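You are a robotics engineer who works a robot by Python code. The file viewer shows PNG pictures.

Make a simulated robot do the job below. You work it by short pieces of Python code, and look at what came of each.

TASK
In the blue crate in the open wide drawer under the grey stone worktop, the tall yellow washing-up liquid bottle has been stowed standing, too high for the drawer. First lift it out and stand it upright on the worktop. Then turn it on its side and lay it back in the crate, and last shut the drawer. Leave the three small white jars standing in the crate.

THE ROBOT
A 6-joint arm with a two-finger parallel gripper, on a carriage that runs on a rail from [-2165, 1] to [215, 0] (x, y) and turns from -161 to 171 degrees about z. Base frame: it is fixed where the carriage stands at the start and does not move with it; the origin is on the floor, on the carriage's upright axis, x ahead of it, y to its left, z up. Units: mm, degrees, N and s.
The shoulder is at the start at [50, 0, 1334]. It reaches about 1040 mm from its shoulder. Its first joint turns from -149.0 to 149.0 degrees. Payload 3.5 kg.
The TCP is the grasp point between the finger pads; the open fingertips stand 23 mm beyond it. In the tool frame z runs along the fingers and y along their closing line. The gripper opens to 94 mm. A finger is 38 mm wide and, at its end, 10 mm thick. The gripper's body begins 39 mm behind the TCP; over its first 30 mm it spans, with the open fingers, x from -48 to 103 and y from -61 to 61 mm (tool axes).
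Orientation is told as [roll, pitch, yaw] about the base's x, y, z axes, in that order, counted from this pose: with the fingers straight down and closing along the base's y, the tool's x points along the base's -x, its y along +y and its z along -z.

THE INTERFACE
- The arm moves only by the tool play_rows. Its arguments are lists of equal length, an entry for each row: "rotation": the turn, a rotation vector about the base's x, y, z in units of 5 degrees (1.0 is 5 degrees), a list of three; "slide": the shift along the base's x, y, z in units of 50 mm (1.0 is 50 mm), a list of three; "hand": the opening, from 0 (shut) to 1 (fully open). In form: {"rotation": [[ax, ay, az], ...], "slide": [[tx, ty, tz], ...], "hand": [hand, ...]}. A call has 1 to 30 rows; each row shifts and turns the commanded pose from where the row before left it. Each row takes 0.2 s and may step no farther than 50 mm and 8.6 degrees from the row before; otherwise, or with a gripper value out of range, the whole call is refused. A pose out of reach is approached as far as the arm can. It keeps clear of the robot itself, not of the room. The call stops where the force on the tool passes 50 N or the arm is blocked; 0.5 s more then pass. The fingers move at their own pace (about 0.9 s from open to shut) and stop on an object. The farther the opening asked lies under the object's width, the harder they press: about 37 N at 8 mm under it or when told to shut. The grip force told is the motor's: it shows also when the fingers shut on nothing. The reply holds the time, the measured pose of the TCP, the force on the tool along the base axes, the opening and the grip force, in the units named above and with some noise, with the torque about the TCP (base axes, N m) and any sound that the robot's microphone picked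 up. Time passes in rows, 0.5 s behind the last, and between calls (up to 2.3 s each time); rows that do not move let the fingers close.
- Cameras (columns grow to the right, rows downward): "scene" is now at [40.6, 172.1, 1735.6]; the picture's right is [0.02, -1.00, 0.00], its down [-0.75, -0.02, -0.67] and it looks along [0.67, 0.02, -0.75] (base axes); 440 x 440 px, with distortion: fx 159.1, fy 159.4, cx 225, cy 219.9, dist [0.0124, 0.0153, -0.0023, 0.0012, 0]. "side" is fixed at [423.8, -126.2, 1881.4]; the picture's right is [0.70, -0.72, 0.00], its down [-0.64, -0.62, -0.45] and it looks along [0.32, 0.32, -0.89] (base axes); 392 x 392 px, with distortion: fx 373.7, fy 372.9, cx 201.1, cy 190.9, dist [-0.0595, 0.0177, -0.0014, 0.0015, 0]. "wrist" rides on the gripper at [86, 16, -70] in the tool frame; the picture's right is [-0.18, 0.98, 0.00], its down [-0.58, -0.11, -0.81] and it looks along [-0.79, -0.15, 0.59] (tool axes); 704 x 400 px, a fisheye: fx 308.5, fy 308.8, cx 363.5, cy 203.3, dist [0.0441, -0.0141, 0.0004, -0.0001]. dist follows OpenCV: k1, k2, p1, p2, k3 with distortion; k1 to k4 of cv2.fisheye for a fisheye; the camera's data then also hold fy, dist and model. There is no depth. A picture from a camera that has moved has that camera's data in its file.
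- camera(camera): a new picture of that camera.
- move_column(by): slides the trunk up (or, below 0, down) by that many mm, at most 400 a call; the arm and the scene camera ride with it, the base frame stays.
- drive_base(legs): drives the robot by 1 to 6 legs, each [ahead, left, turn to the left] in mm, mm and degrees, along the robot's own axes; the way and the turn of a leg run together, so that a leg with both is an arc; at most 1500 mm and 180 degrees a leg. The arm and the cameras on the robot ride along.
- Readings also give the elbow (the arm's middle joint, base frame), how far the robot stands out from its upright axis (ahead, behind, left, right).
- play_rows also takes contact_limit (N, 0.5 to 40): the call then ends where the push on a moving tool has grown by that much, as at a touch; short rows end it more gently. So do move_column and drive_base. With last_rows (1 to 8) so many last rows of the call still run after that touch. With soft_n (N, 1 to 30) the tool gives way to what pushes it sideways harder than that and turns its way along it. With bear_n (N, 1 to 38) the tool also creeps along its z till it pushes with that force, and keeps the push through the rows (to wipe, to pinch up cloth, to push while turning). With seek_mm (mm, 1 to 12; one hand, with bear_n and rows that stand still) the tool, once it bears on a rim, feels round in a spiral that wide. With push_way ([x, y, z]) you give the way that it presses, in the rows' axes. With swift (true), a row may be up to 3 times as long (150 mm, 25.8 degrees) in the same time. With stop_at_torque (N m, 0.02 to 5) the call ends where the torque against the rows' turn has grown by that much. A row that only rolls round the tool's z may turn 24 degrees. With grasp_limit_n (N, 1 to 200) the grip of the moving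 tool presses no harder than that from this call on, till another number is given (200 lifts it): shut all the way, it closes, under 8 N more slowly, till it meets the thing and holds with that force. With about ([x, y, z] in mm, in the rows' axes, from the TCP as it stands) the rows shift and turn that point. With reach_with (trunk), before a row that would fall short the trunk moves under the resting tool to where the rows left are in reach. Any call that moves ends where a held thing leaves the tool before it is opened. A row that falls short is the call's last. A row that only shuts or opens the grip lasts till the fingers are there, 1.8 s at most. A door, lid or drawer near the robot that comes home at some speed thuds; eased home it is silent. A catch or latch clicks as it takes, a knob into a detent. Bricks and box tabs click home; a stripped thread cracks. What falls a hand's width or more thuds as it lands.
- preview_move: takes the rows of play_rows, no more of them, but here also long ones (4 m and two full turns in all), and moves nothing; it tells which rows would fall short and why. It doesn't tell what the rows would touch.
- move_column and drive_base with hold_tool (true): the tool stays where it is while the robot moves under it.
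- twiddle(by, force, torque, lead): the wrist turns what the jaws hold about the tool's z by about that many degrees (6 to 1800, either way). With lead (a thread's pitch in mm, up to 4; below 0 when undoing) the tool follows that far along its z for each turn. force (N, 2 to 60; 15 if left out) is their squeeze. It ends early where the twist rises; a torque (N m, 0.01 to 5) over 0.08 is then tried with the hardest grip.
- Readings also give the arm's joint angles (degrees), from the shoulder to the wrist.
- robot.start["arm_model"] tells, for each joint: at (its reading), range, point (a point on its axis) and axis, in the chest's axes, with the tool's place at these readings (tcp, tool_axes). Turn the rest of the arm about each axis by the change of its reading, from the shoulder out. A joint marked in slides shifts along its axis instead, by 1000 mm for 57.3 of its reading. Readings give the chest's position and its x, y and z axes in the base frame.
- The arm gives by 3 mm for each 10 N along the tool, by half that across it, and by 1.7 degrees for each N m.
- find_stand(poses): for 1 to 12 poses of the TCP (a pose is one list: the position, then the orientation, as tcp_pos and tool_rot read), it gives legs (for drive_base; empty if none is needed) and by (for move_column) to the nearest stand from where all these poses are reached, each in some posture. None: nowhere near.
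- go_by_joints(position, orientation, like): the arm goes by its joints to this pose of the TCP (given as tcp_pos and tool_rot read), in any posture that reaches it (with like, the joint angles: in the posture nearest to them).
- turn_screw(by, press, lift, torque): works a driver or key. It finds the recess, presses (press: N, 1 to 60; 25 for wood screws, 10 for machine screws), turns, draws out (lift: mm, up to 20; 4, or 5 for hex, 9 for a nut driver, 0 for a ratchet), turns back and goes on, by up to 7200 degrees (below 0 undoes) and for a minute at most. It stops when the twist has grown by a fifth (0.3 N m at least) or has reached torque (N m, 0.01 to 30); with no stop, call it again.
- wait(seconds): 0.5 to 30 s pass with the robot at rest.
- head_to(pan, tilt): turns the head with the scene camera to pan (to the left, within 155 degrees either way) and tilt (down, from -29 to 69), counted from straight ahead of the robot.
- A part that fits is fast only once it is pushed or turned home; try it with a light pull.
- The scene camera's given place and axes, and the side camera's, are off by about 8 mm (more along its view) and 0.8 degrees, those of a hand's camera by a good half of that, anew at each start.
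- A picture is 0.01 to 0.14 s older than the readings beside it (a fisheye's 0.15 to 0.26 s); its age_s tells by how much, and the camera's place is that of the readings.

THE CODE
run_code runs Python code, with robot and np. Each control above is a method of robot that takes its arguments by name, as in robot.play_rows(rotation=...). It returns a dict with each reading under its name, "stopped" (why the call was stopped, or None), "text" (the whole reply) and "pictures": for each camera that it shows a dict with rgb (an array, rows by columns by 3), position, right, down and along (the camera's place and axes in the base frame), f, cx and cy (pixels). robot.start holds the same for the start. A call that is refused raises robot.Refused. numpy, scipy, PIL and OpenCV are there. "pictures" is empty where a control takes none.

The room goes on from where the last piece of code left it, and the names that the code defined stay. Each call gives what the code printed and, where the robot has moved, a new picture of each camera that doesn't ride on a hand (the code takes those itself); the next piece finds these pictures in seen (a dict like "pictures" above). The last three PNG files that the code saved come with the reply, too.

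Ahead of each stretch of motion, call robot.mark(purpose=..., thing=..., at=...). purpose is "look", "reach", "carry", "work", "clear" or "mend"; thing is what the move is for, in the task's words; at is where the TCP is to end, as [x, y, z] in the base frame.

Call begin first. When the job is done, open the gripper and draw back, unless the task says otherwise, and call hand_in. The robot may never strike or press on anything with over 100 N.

Request:
begin()

```text
The code runs in /workdir/runs/start0.
clock: 0.0
tcp_pos: [586.4, -216.8, 1161.9]
tool_rot: [0.1, 0.0, 0.0]
contact_force: [-0.3, 0.5, 0.1]
wrist_torque: [-0.02, -0.01, -0.01]
finger_gap: 94.0
grip_force: 0.2
joint angles: [21.9, 0.0, 5.1, 5.1, 0.0, -90.0, -21.9]
elbow: [494.2, -177.6, 1334.3]
trunk travel left (down, up): [-859.0, 111.0]
robot x, y, heading: [-1.6, 1.2, -0.0]
stands out: [636.0, 2375.0, 233.0, 277.0]
chest position: [0.7, -0.5, 1335.5]
chest axes: [[1.0, 0.0, 0.0], [0.0, 1.0, 0.0], [0.0, 0.0, 1.0]]
head pan, tilt: [1.4, 48.3]
at 0 s; pictures: scene, side
```

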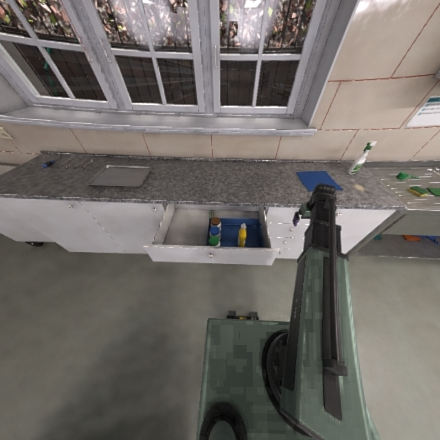

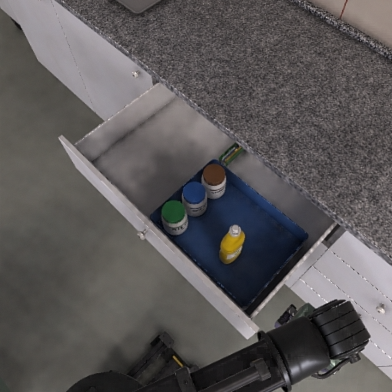

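```python
from PIL import Image
import cv2, json
print(robot.start.keys())
print({k:v for k,v in robot.start.items() if k not in ('pictures','text')})
P=robot.start['pictures']
for k,v in P.items(): print(k,{a:b for a,b in v.items() if a!='rgb'})
def up(p,box,s,name):
    im=Image.fromarray(p['rgb']).crop(box)
    im=im.resize((im.width*s,im.height*s),Image.LANCZOS); im.save(name)
up(P['scene'],(120,140,340,290),5,'a.png')
up(P['side'],(40,60,360,360),4,'b.png')
w=robot.camera(camera='wrist')
W0=w['pictures']['wrist']
print({a:b for a,b in W0.items() if a!='rgb'})
up(W0,(0,0,704,400),2,'c.png')
```

```text
dict_keys(['stopped', 'text', 'clock', 'tcp_pos', 'tool_rot', 'contact_force', 'wrist_torque', 'finger_gap', 'grip_force', 'joint angles', 'elbow', 'trunk travel left (down, up)', 'robot x, y, heading', 'stands out', 'chest position', 'chest axes', 'head pan, tilt', 'pictures', 'arm_model'])
{'stopped': None, 'clock': 0.0, 'tcp_pos': [586.4, -216.8, 1161.9], 'tool_rot': [0.1, 0.0, 0.0], 'contact_force': [-0.3, 0.5, 0.1], 'wrist_torque': [-0.02, -0.01, -0.01], 'finger_gap': 94.0, 'grip_force': 0.2, 'joint angles': [21.9, 0.0, 5.1, 5.1, 0.0, -90.0, -21.9], 'elbow': [494.2, -177.6, 1334.3], 'trunk travel left (down, up)': [-859.0, 111.0], 'robot x, y, heading': [-1.6, 1.2, -0.0], 'stands out': [636.0, 2375.0, 233.0, 277.0], 'chest position': [0.7, -0.5, 1335.5], 'chest axes': [[1.0, 0.0, 0.0], [0.0, 1.0, 0.0], [0.0, 0.0, 1.0]], 'head pan, tilt': [1.4, 48.3], 'arm_model': {'at': [21.92, 0.0, 5.15, 5.15, 0.0, -90.0, -21.92], 'range': [[-147.0, 147.0], [0.0, 0.0], [0.0, 14.0], [0.0, 14.0], [-164.0, 164.0], [-115.0, 115.0], [-172.0, 172.0]], 'point': [[50.0, 0.0, -110.0], [50.0, 0.0, 0.0], [393.1, -138.1, 0.0], [495.1, -179.1, 0.0], [495.1, -179.1, 0.0], [587.8, -216.5, 0.0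], [587.8, -216.5, -65.0]], 'axis': [[0.0, 0.0, -1.0], [0.0, 0.0, 0.0], [0.9277, -0.3734, 0.0], [0.9277, -0.3734, 0.0], [0.9277, -0.3734, 0.0], [-0.3734, -0.9277, 0.0001], [-0.0001, 0.0, -1.0]], 'slides': [False, False, True, True, False, False, False], 'tcp': [587.8, -216.5, -172.0], 'tool_axes': [[-1.0, 0.0, 0.0001], [0.0, 1.0, 0.0], [-0.0001, 0.0, -1.0]]}}
scene {'position': array([  40.6,  172.1, 1735.6]), 'right': array([ 0.024 , -0.9997,  0.    ]), 'down': array([-0.7458, -0.0179, -0.6659]), 'along': array([ 0.6657,  0.016 , -0.7461]), 'f': 159.1, 'cx': 225.0, 'cy': 219.9, 'fy': 159.4, 'dist': array([ 0.0124,  0.0153, -0.0023,  0.0012,  0.    ]), 'model': 'radial', 'age_s': 0.054}
wrist {'position': array([ 502.3, -201.5, 1231.7]), 'right': array([ 0.1839,  0.9829, -0.0011]), 'down': array([ 0.581 , -0.1078,  0.8067]), 'along': array([ 0.7928, -0.1491, -0.591 ]), 'f': 308.5, 'cx': 363.5, 'cy': 203.3, 'fy': 308.8, 'dist': array([ 0.0441, -0.0141,  0.0004, -0.0001]), 'model': 'fisheye', 'age_s': 0.198}
side {'position': array([ 423.8, -126.2, 1881.4]), 'right': array([ 0.699 , -0.7152,  0.    ]), 'down': array([-0.6375, -0.623 , -0.4533]), 'along': array([ 0.3242,  0.3169, -0.8913]), 'f': 373.7, 'cx': 201.1, 'cy': 190.9, 'fy': 372.9, 'dist': array([-0.0595,  0.0177, -0.0014,  0.0015,  0.    ]), 'model': 'radial', 'age_s': 0.044}
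{'position': array([ 502.3, -201.5, 1231.7]), 'right': array([ 0.1839,  0.9829, -0.0011]), 'down': array([ 0.581 , -0.1078,  0.8067]), 'along': array([ 0.7928, -0.1491, -0.591 ]), 'f': 308.5, 'cx': 363.5, 'cy': 203.3, 'fy': 308.8, 'dist': array([ 0.0441, -0.0141,  0.0004, -0.0001]), 'model': 'fisheye', 'age_s': 0.198}
at 0 s; pictures: a.png, b.png, c.png
```

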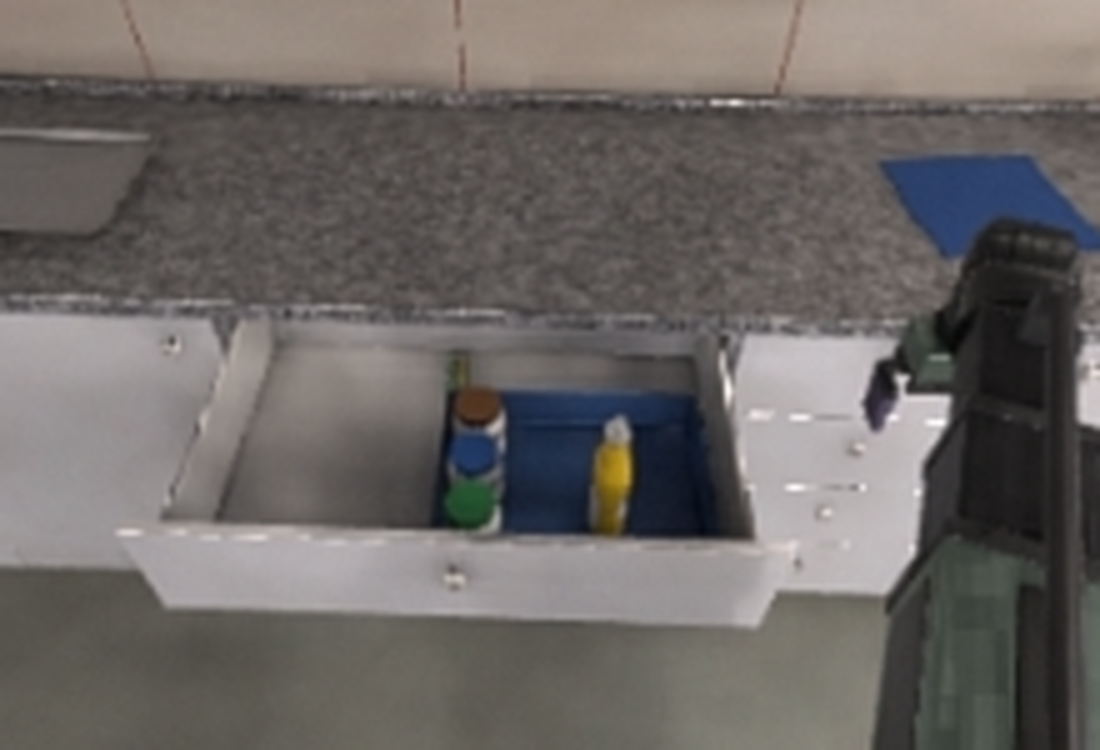

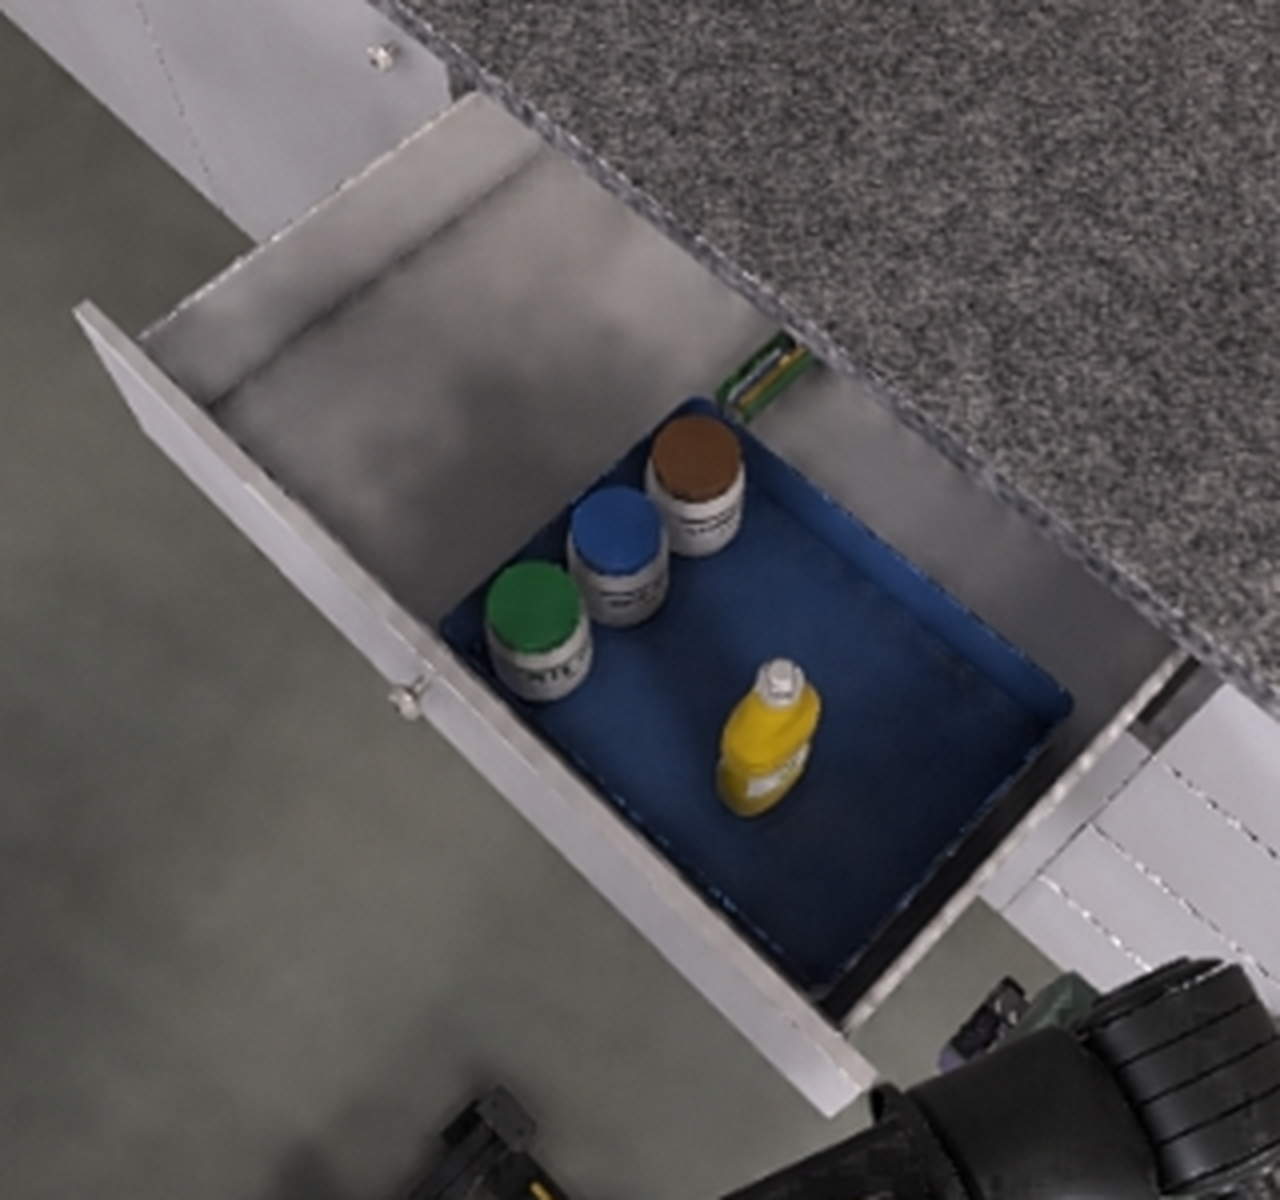

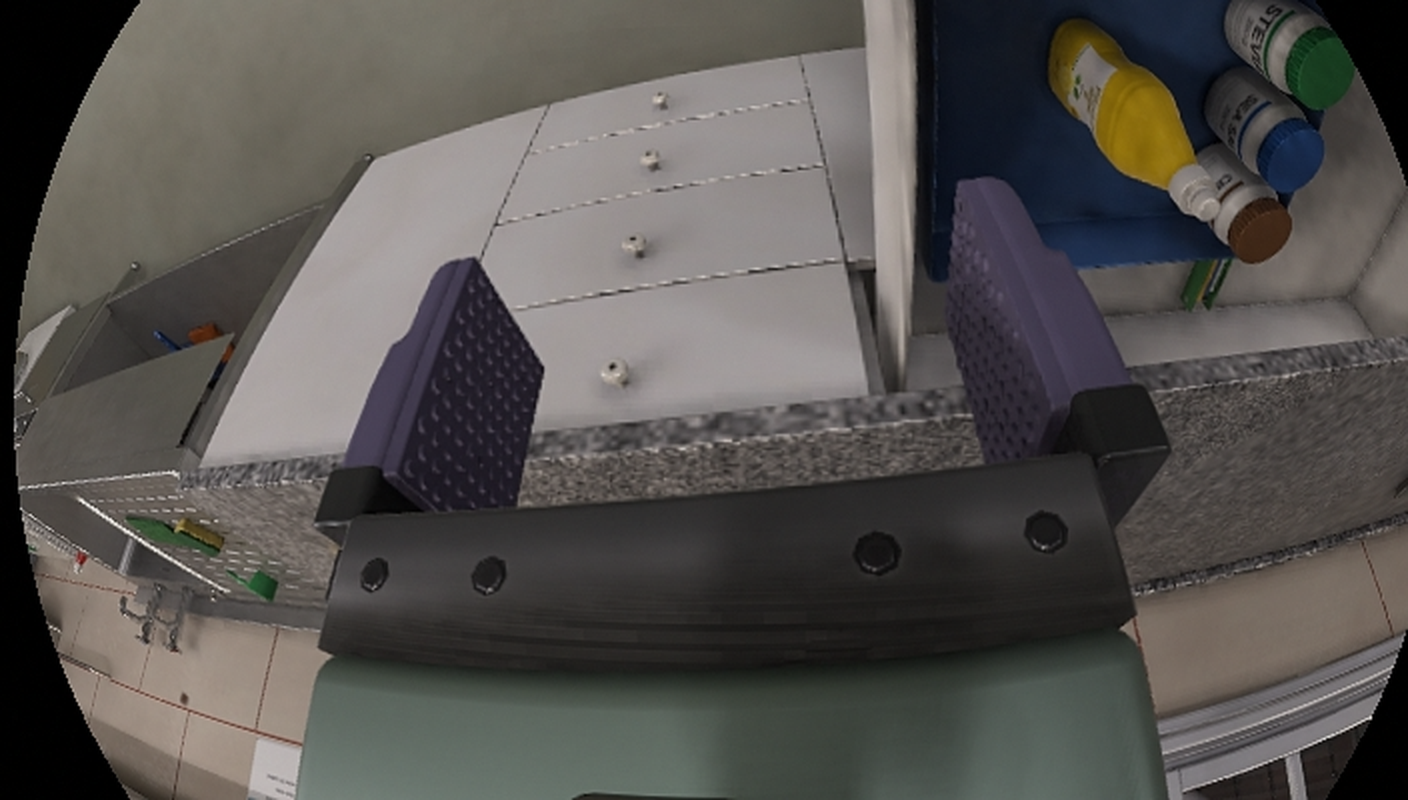

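```python
def ray(p,u,v):
    K=np.array([[p['f'],0,p['cx']],[0,p['fy'],p['cy']],[0,0,1.]])
    pt=np.array([[[u,v]]],float)
    if p['model']=='fisheye':
        n=cv2.fisheye.undistortPoints(pt,K,np.array(p['dist'],float))[0,0]
    else:
        n=cv2.undistortPointsIter(pt,K,np.array(p['dist'],float),None,None,(3,50,1e-9))[0,0]
    d=n[0]*p['right']+n[1]*p['down']+p['along']
    return np.array(p['position'],float),d/np.linalg.norm(d)
def proj(p,X):
    X=np.atleast_2d(np.array(X,float))-p['position']
    C=np.stack([X@p['right'],X@p['down'],X@p['along']],1)
    K=np.array([[p['f'],0,p['cx']],[0,p['fy'],p['cy']],[0,0,1.]])
    if p['model']=='fisheye':
        r=np.hypot(C[:,0],C[:,1]); th=np.arctan2(r,C[:,2]); k=p['dist']
        td=th*(1+k[0]*th**2+k[1]*th**4+k[2]*th**6+k[3]*th**8)
        s=td/np.maximum(r,1e-9)
        return np.stack([p['f']*C[:,0]*s+p['cx'],p['fy']*C[:,1]*s+p['cy']],1)
    return cv2.projectPoints(C,np.zeros(3),np.zeros(3),K,np.array(p['dist'],float))[0][:,0]
def tri(*obs):
    A=np.zeros((3,3));b=np.zeros(3);R=[]
    for p,u,v in obs:
        o,d=ray(p,u,v);M=np.eye(3)-np.outer(d,d);A+=M;b+=M@o;R.append((o,M))
    X=np.linalg.solve(A,b)
    return X.round(1),[round(float(np.linalg.norm(M@(X-o))),1) for o,M in R]
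def onz(p,u,v,z):
    o,d=ray(p,u,v);return (o+d*(z-o[2])/d[2]).round(1)
def onax(p,u,v,ax,z):
    o,d=ray(p,u,v);return (o+d*(z-o[ax])/d[ax]).round(1)
SC=P['scene'];SD=P['side']
sc=lambda x,y:(SC,120+(x+.5)/5-.5,140+(y+.5)/5-.5)
sd=lambda x,y:(SD,40+(x+.5)/4-.5,60+(y+.5)/4-.5)
wr=lambda x,y:(W0,(x+.5)/2-.5,(y+.5)/2-.5)
print('cap',tri(sc(618,424),sd(781,675),wr(1208,209)))
print('green',tri(sc(470,502),sd(533,602),wr(1327,68)))
print('blue',tri(sc(475,452),sd(616,528),wr(1296,157)))
print('brown',tri(sc(479,404),sd(696,455),wr(1262,233)))
print('knob',tri(sc(454,578),sd(403,702)))
print('front TL',tri(sc(118,530),sd(80,307)))
print('front TR',tri(sc(797,545),sd(868,1077)))
print('front BR',tri(sc(757,627),sd(830,1115)))
print('crate far R',tri(sc(697,396),sd(1072,703),wr(931,279)))
print('crate far L',tri(sc(450,392),sd(700,396)))
print('knob cupboard',tri(sc(170,345),sd(379,56)))
print('green box',tri(sc(457,355),sd(800,345)))
up(W0,(480,0,704,170),6,'c.png')
up(SD,(205,210,265,275),16,'b.png')
up(SC,(225,210,265,255),20,'a.png')
```

```text
cap (array([738. ,  69.6, 932.8]), [13.9, 13.2, 8.9])
green (array([682.2, 269.3, 819.3]), [10.6, 18.2, 11.0])
blue (array([774.6, 269.4, 817.7]), [12.8, 17.0, 10.0])
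brown (array([870.1, 270.2, 815.3]), [12.0, 15.5, 9.5])
knob (array([577.4, 287.7, 779.4]), [5.4, 5.4])
front TL (array([613.9, 740.2, 825.1]), [6.6, 6.6])
front TR (array([ 604.2, -156.6,  841.9]), [9.9, 9.9])
front BR (array([ 604.5, -157.5,  605. ]), [7.9, 7.9])
crate far R (array([940.5, -80.9, 767.1]), [14.3, 10.1, 8.7])
crate far L (array([966.5, 333.3, 727. ]), [8.3, 8.3])
knob cupboard (array([1007.3,  810.1,  784.8]), [5.1, 5.1])
green box (array([1106.8,  332.1,  671.3]), [2.4, 2.4])
at 0 s; pictures: c.png, b.png, a.png
```

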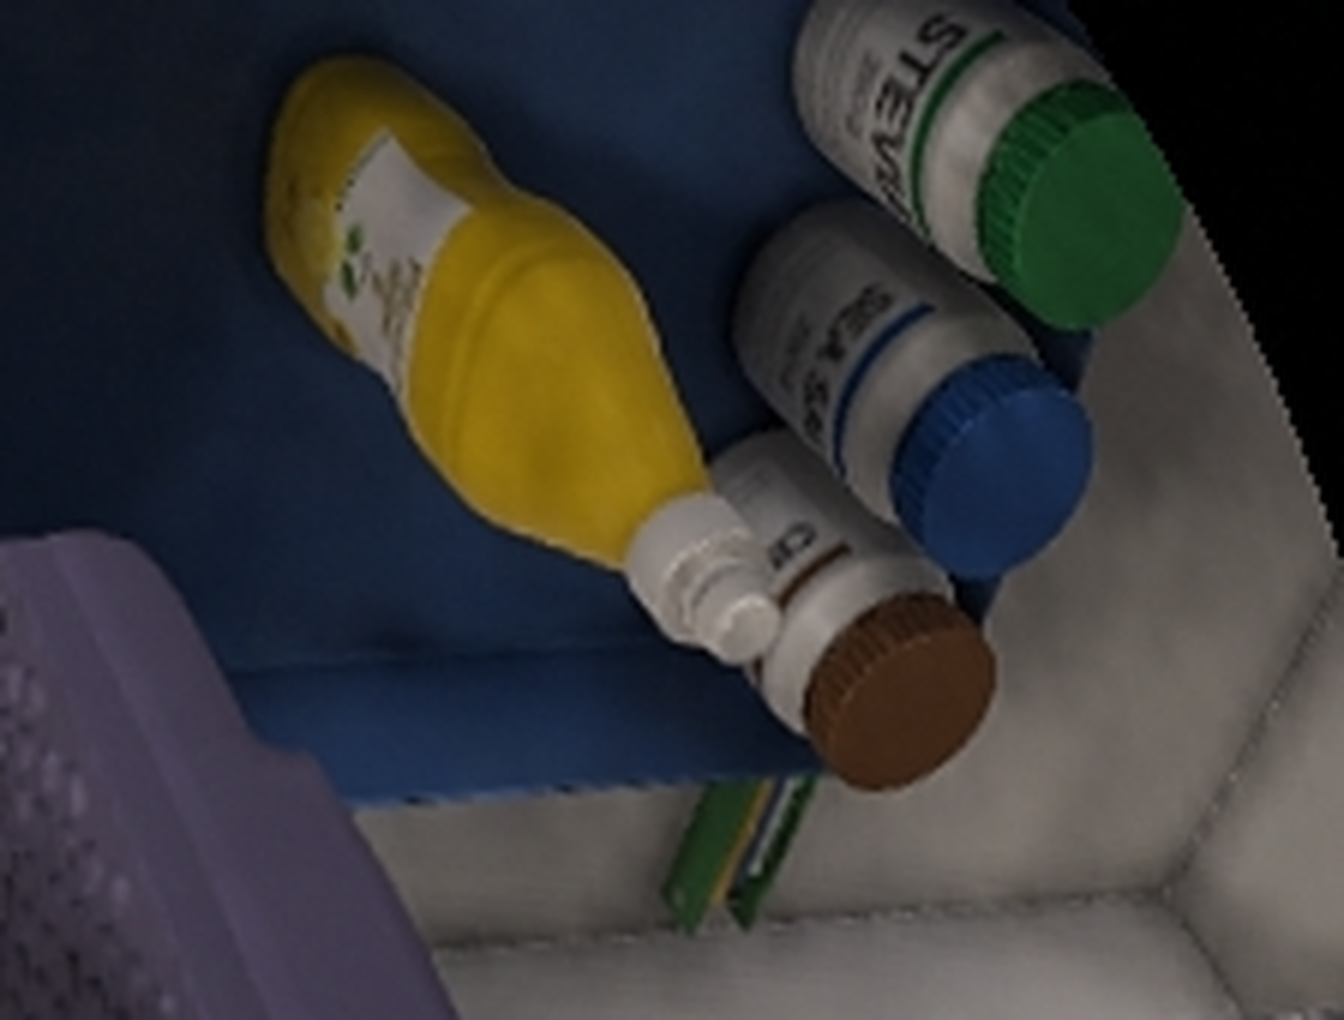

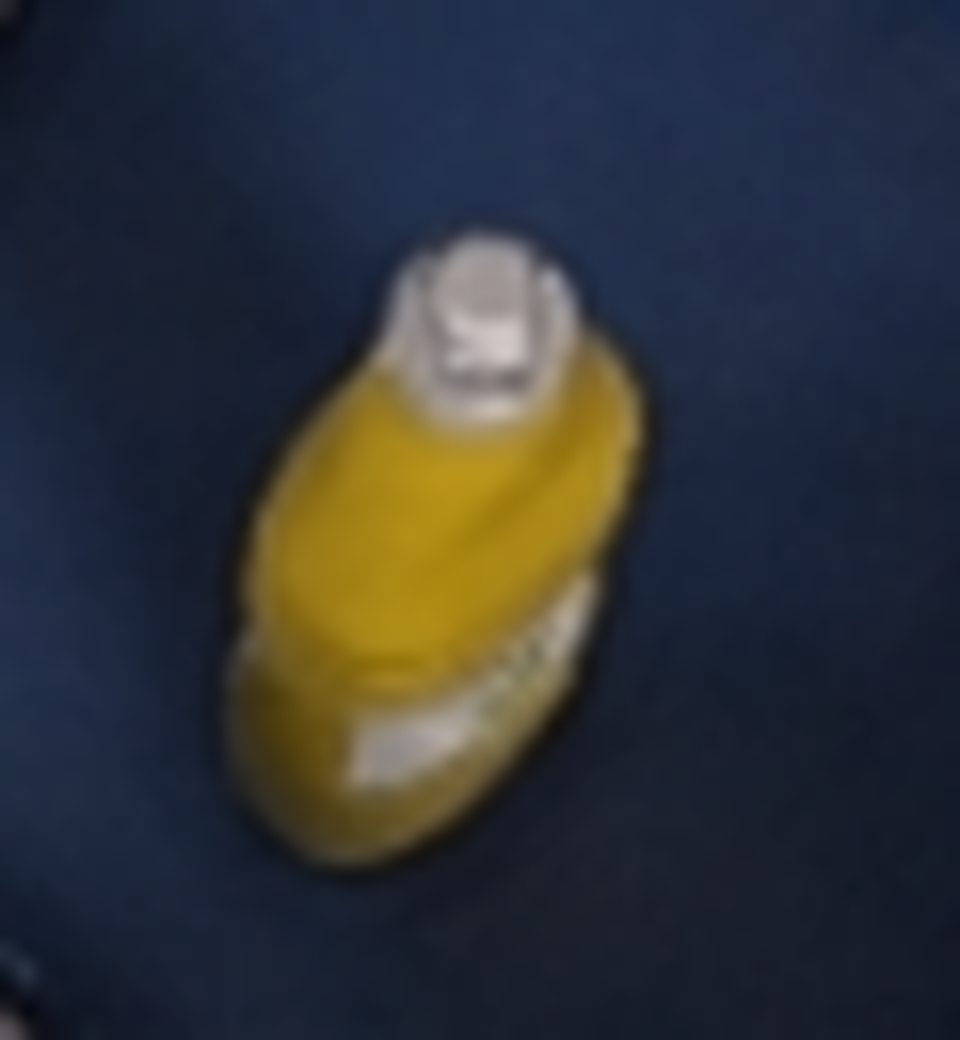

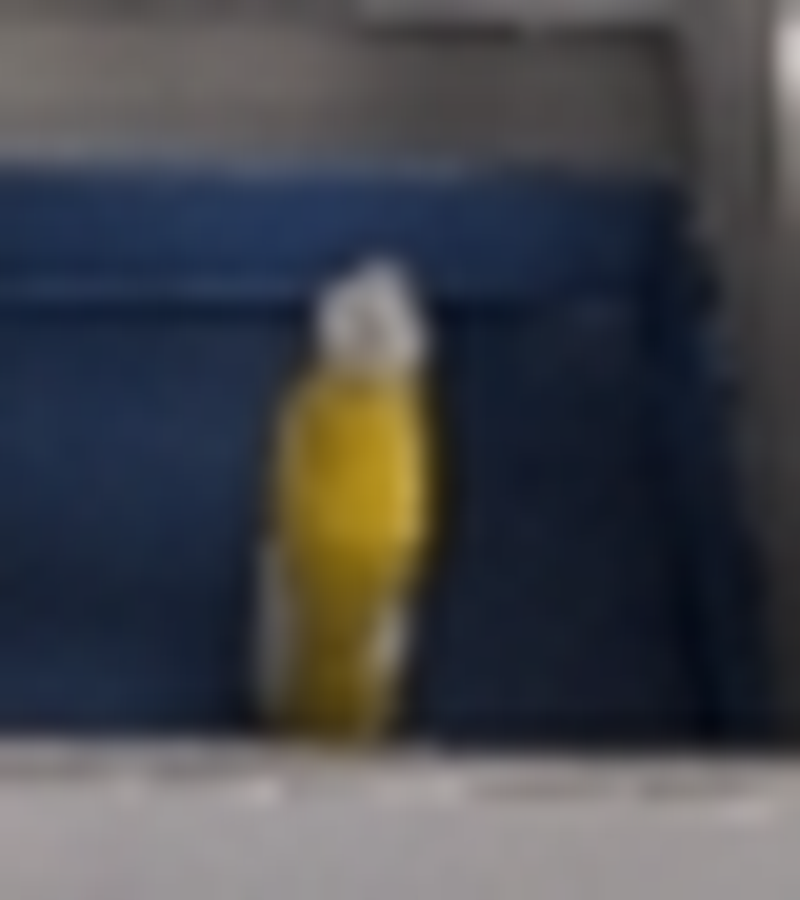

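```python
def avg(cam,n=6):
    ps=[robot.camera(camera=cam)['pictures'][cam] for _ in range(n)]
    p=dict(ps[-1]); p['rgb']=np.mean([q['rgb'].astype(float) for q in ps],0).round().astype(np.uint8)
    for k in ('position','right','down','along'): p[k]=np.mean([q[k] for q in ps],0)
    return p
SC=avg('scene');SD=avg('side');W0=avg('wrist')
from PIL import ImageDraw
def upg(p,box,s,name,g=0.7,grid=10,pts=None):
    a=(255*(p['rgb']/255.)**g).astype(np.uint8)
    im=Image.fromarray(a).crop(box)
    im=im.resize((im.width*s,im.height*s),Image.BICUBIC)
    d=ImageDraw.Draw(im)
    if grid:
        for u in range((box[0]//grid+1)*grid,box[2],grid):
            x=(u-box[0]+.5)*s; d.line([(x,0),(x,8)],fill=(255,0,0)); d.text((x-8,10),str(u),fill=(255,255,0))
        for v in range((box[1]//grid+1)*grid,box[3],grid):
            y=(v-box[1]+.5)*s; d.line([(0,y),(8,y)],fill=(255,0,0)); d.text((10,y-5),str(v),fill=(255,255,0))
    if pts is not None:
        for u,v in pts:
            x=(u-box[0]+.5)*s;y=(v-box[1]+.5)*s; d.ellipse([x-2,y-2,x+2,y+2],fill=(255,0,0))
    im.save(name)
upg(SD,(0,0,392,392),4,'b.png',grid=20)
upg(SC,(130,170,370,440),5,'a.png',grid=20)
upg(W0,(380,0,704,240),4,'c.png',grid=20)
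r=robot.preview_move(rotation=[[0,0,0]],slide=[[3,5,-5]],hand=[1])
print(r['text'])
r=robot.preview_move(rotation=[[0,0,0]],slide=[[3,5,-1]],hand=[1])
print(r['text'])
r=robot.preview_move(rotation=[[0,0,0]],slide=[[3,5,0]],hand=[1])
print(r['text'])
```

```text
would fall short: row 1 (row 1: the arm can't take that pose from this posture; short by 383.0 mm and 0.0 degrees; the last pose is in reach with the trunk moved by -250.0 mm; with reach_with the robot looks for a place from which the rows are in reach)
would fall short: row 1 (row 1: the arm can't take that pose from this posture; short by 284.0 mm and 0.0 degrees; the last pose is in reach with the trunk moved by -50.0 mm; with reach_with the robot looks for a place from which the rows are in reach)
every row is in reach
at 0 s; pictures: scene, side, b.png, a.png, c.png
```

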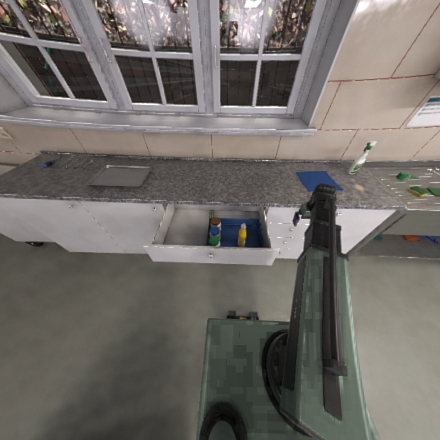

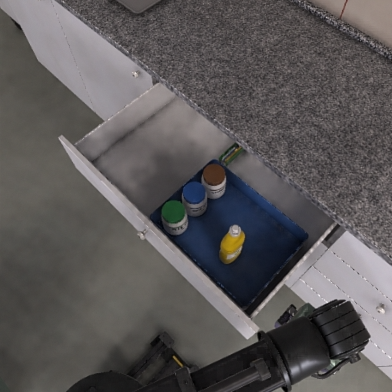

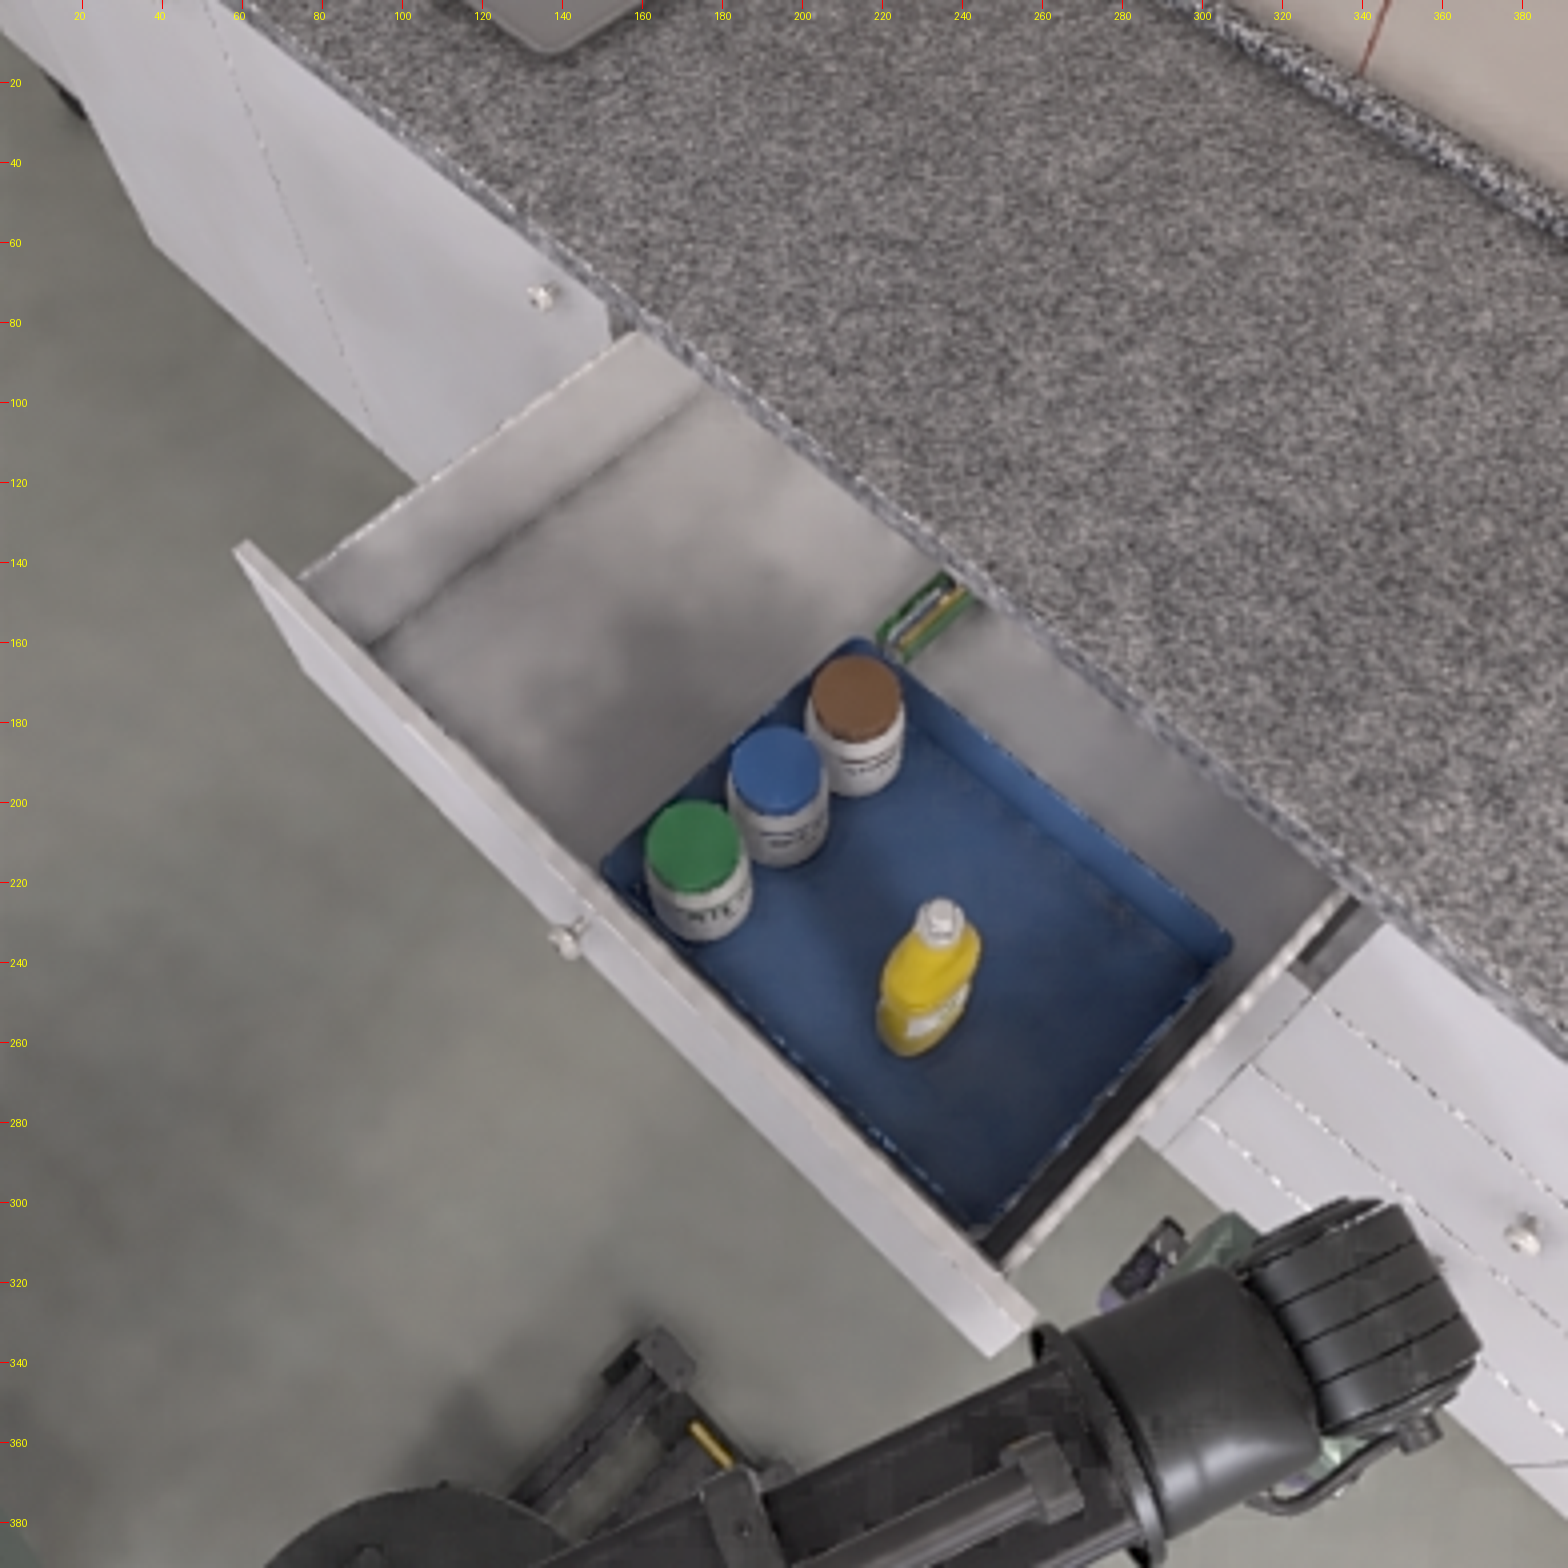

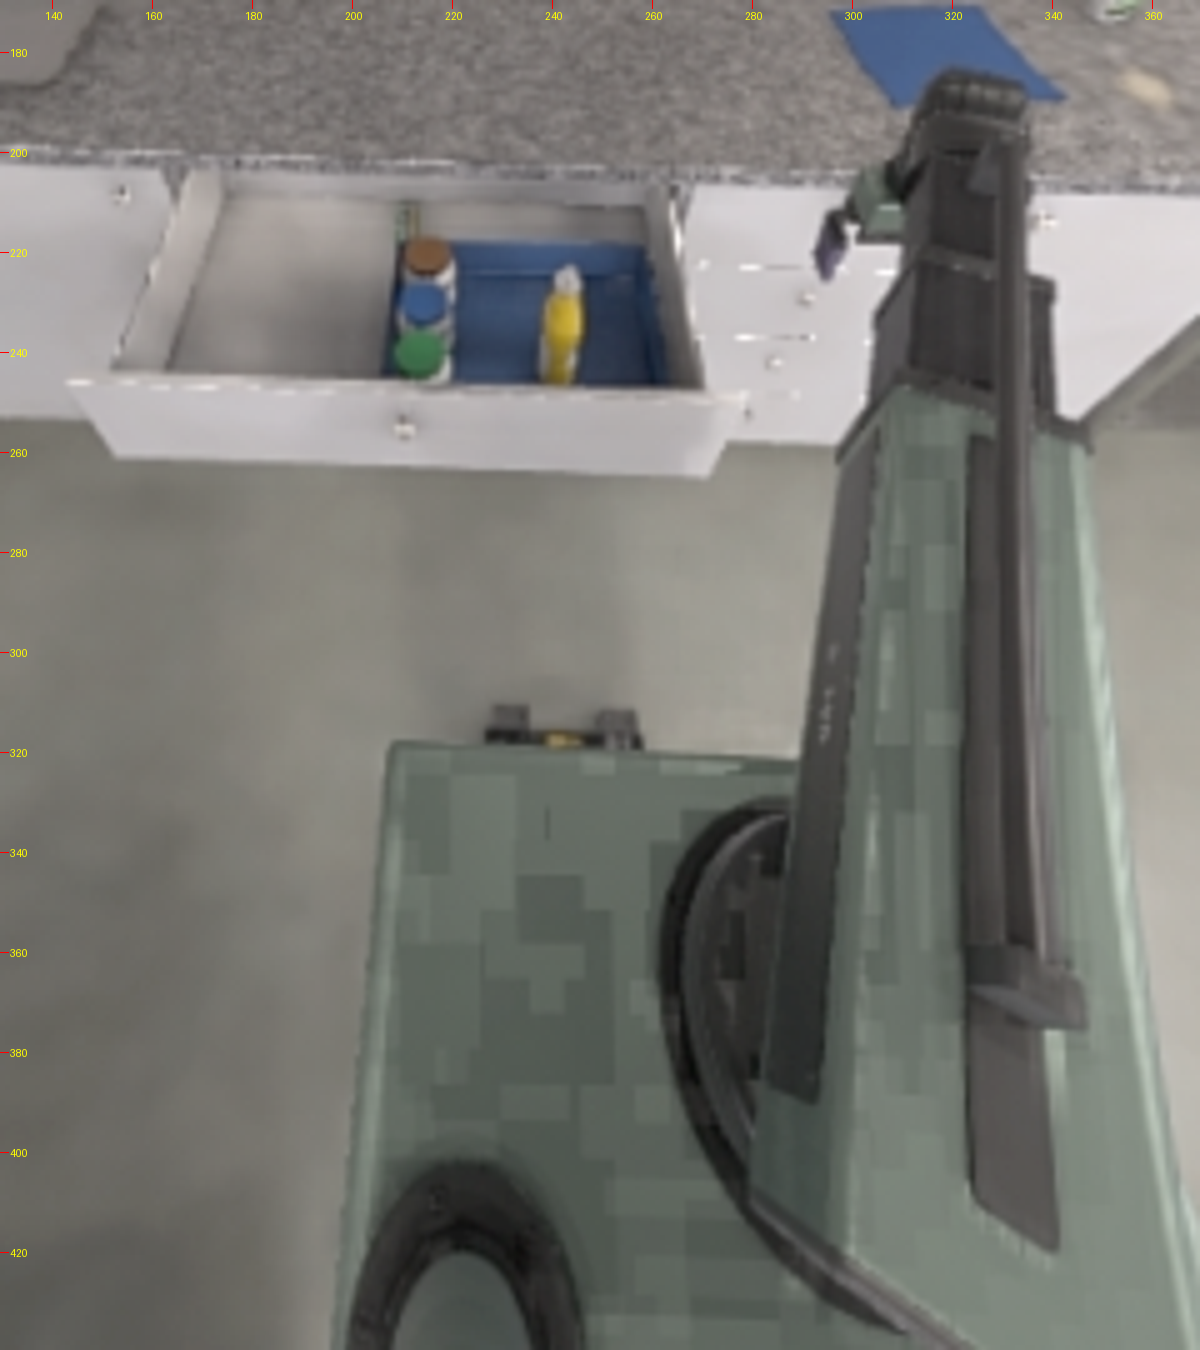

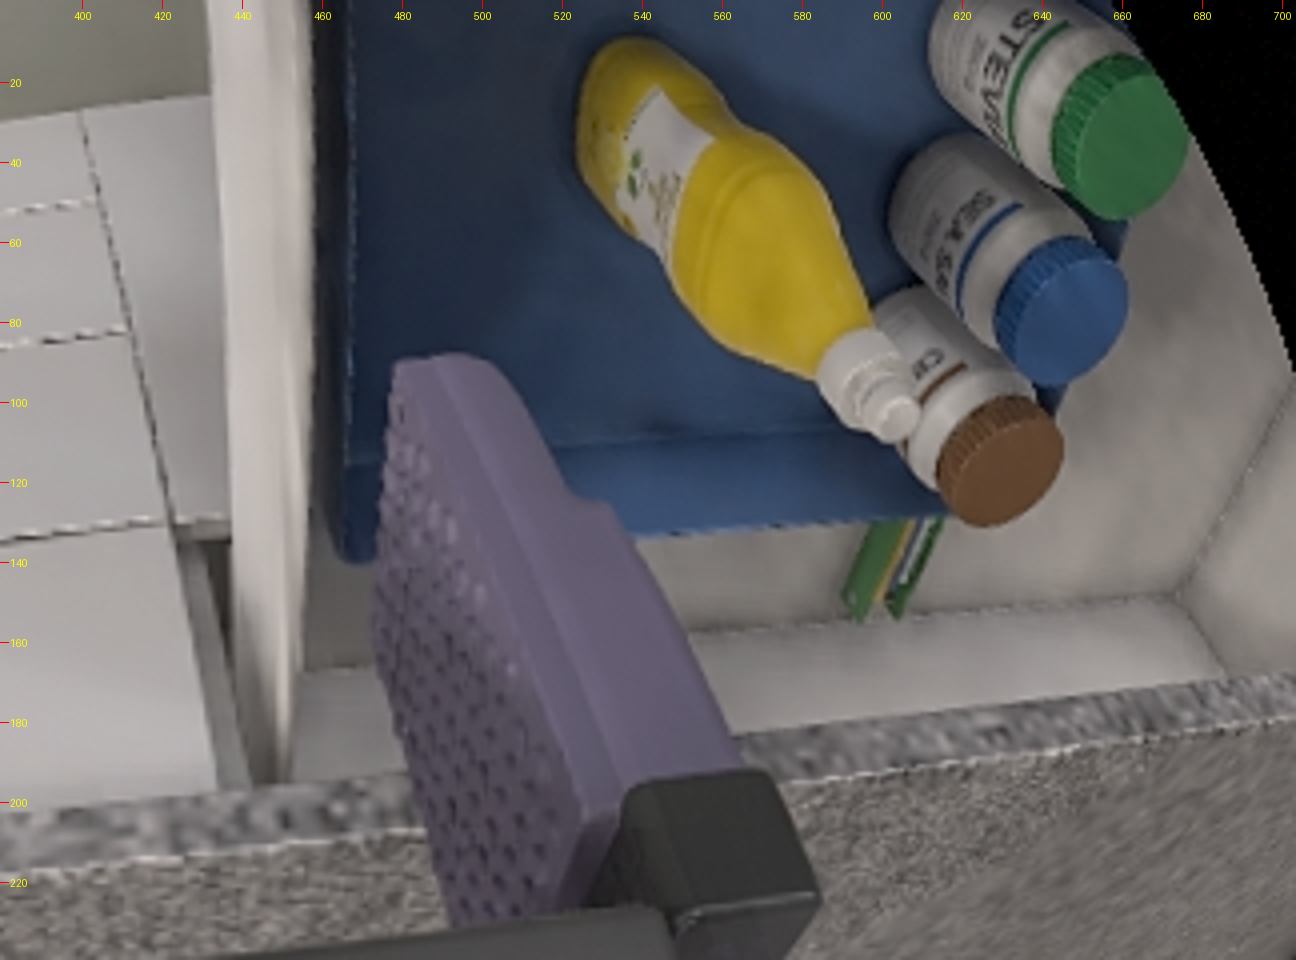

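```python
upg(SD,(200,190,392,392),7,'b.png',grid=10)
upg(SC,(135,190,350,275),7,'a.png',grid=10)
upg(W0,(240,0,500,240),5,'c.png',grid=10)
for dz in (-0.2,-0.4,-0.6,-0.8,0.4,0.6,0.8,1.0):
    r=robot.preview_move(rotation=[[0,0,0]],slide=[[0,0,dz]],hand=[1])
    print(dz,r['text'][:140])
```

```text
-0.2 would fall short: row 1 (row 1: the arm can't take that pose from this posture; short by 10.0 mm and 0.0 degrees; no clear posture reaches t
-0.4 would fall short: row 1 (row 1: the arm can't take that pose from this posture; short by 20.0 mm and 0.0 degrees; no clear posture reaches t
-0.6 would fall short: row 1 (row 1: the arm can't take that pose from this posture; short by 30.0 mm and 0.0 degrees; no clear posture reaches t
-0.8 would fall short: row 1 (row 1: the arm can't take that pose from this posture; short by 40.0 mm and 0.0 degrees; no clear posture reaches t
0.4 would fall short: row 1 (row 1: the arm can't take that pose from this posture; short by 20.0 mm and 0.0 degrees; no clear posture reaches t
0.6 would fall short: row 1 (row 1: the arm can't take that pose from this posture; short by 30.0 mm and 0.0 degrees; no clear posture reaches t
0.8 would fall short: row 1 (row 1: the arm can't take that pose from this posture; short by 40.0 mm and 0.0 degrees; no clear posture reaches t
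1.0 would fall short: row 1 (row 1: the arm can't take that pose from this posture; short by 50.0 mm and 0.0 degrees; the last pose is in reach
at 0 s; pictures: scene, side, b.png, a.png, c.png
```

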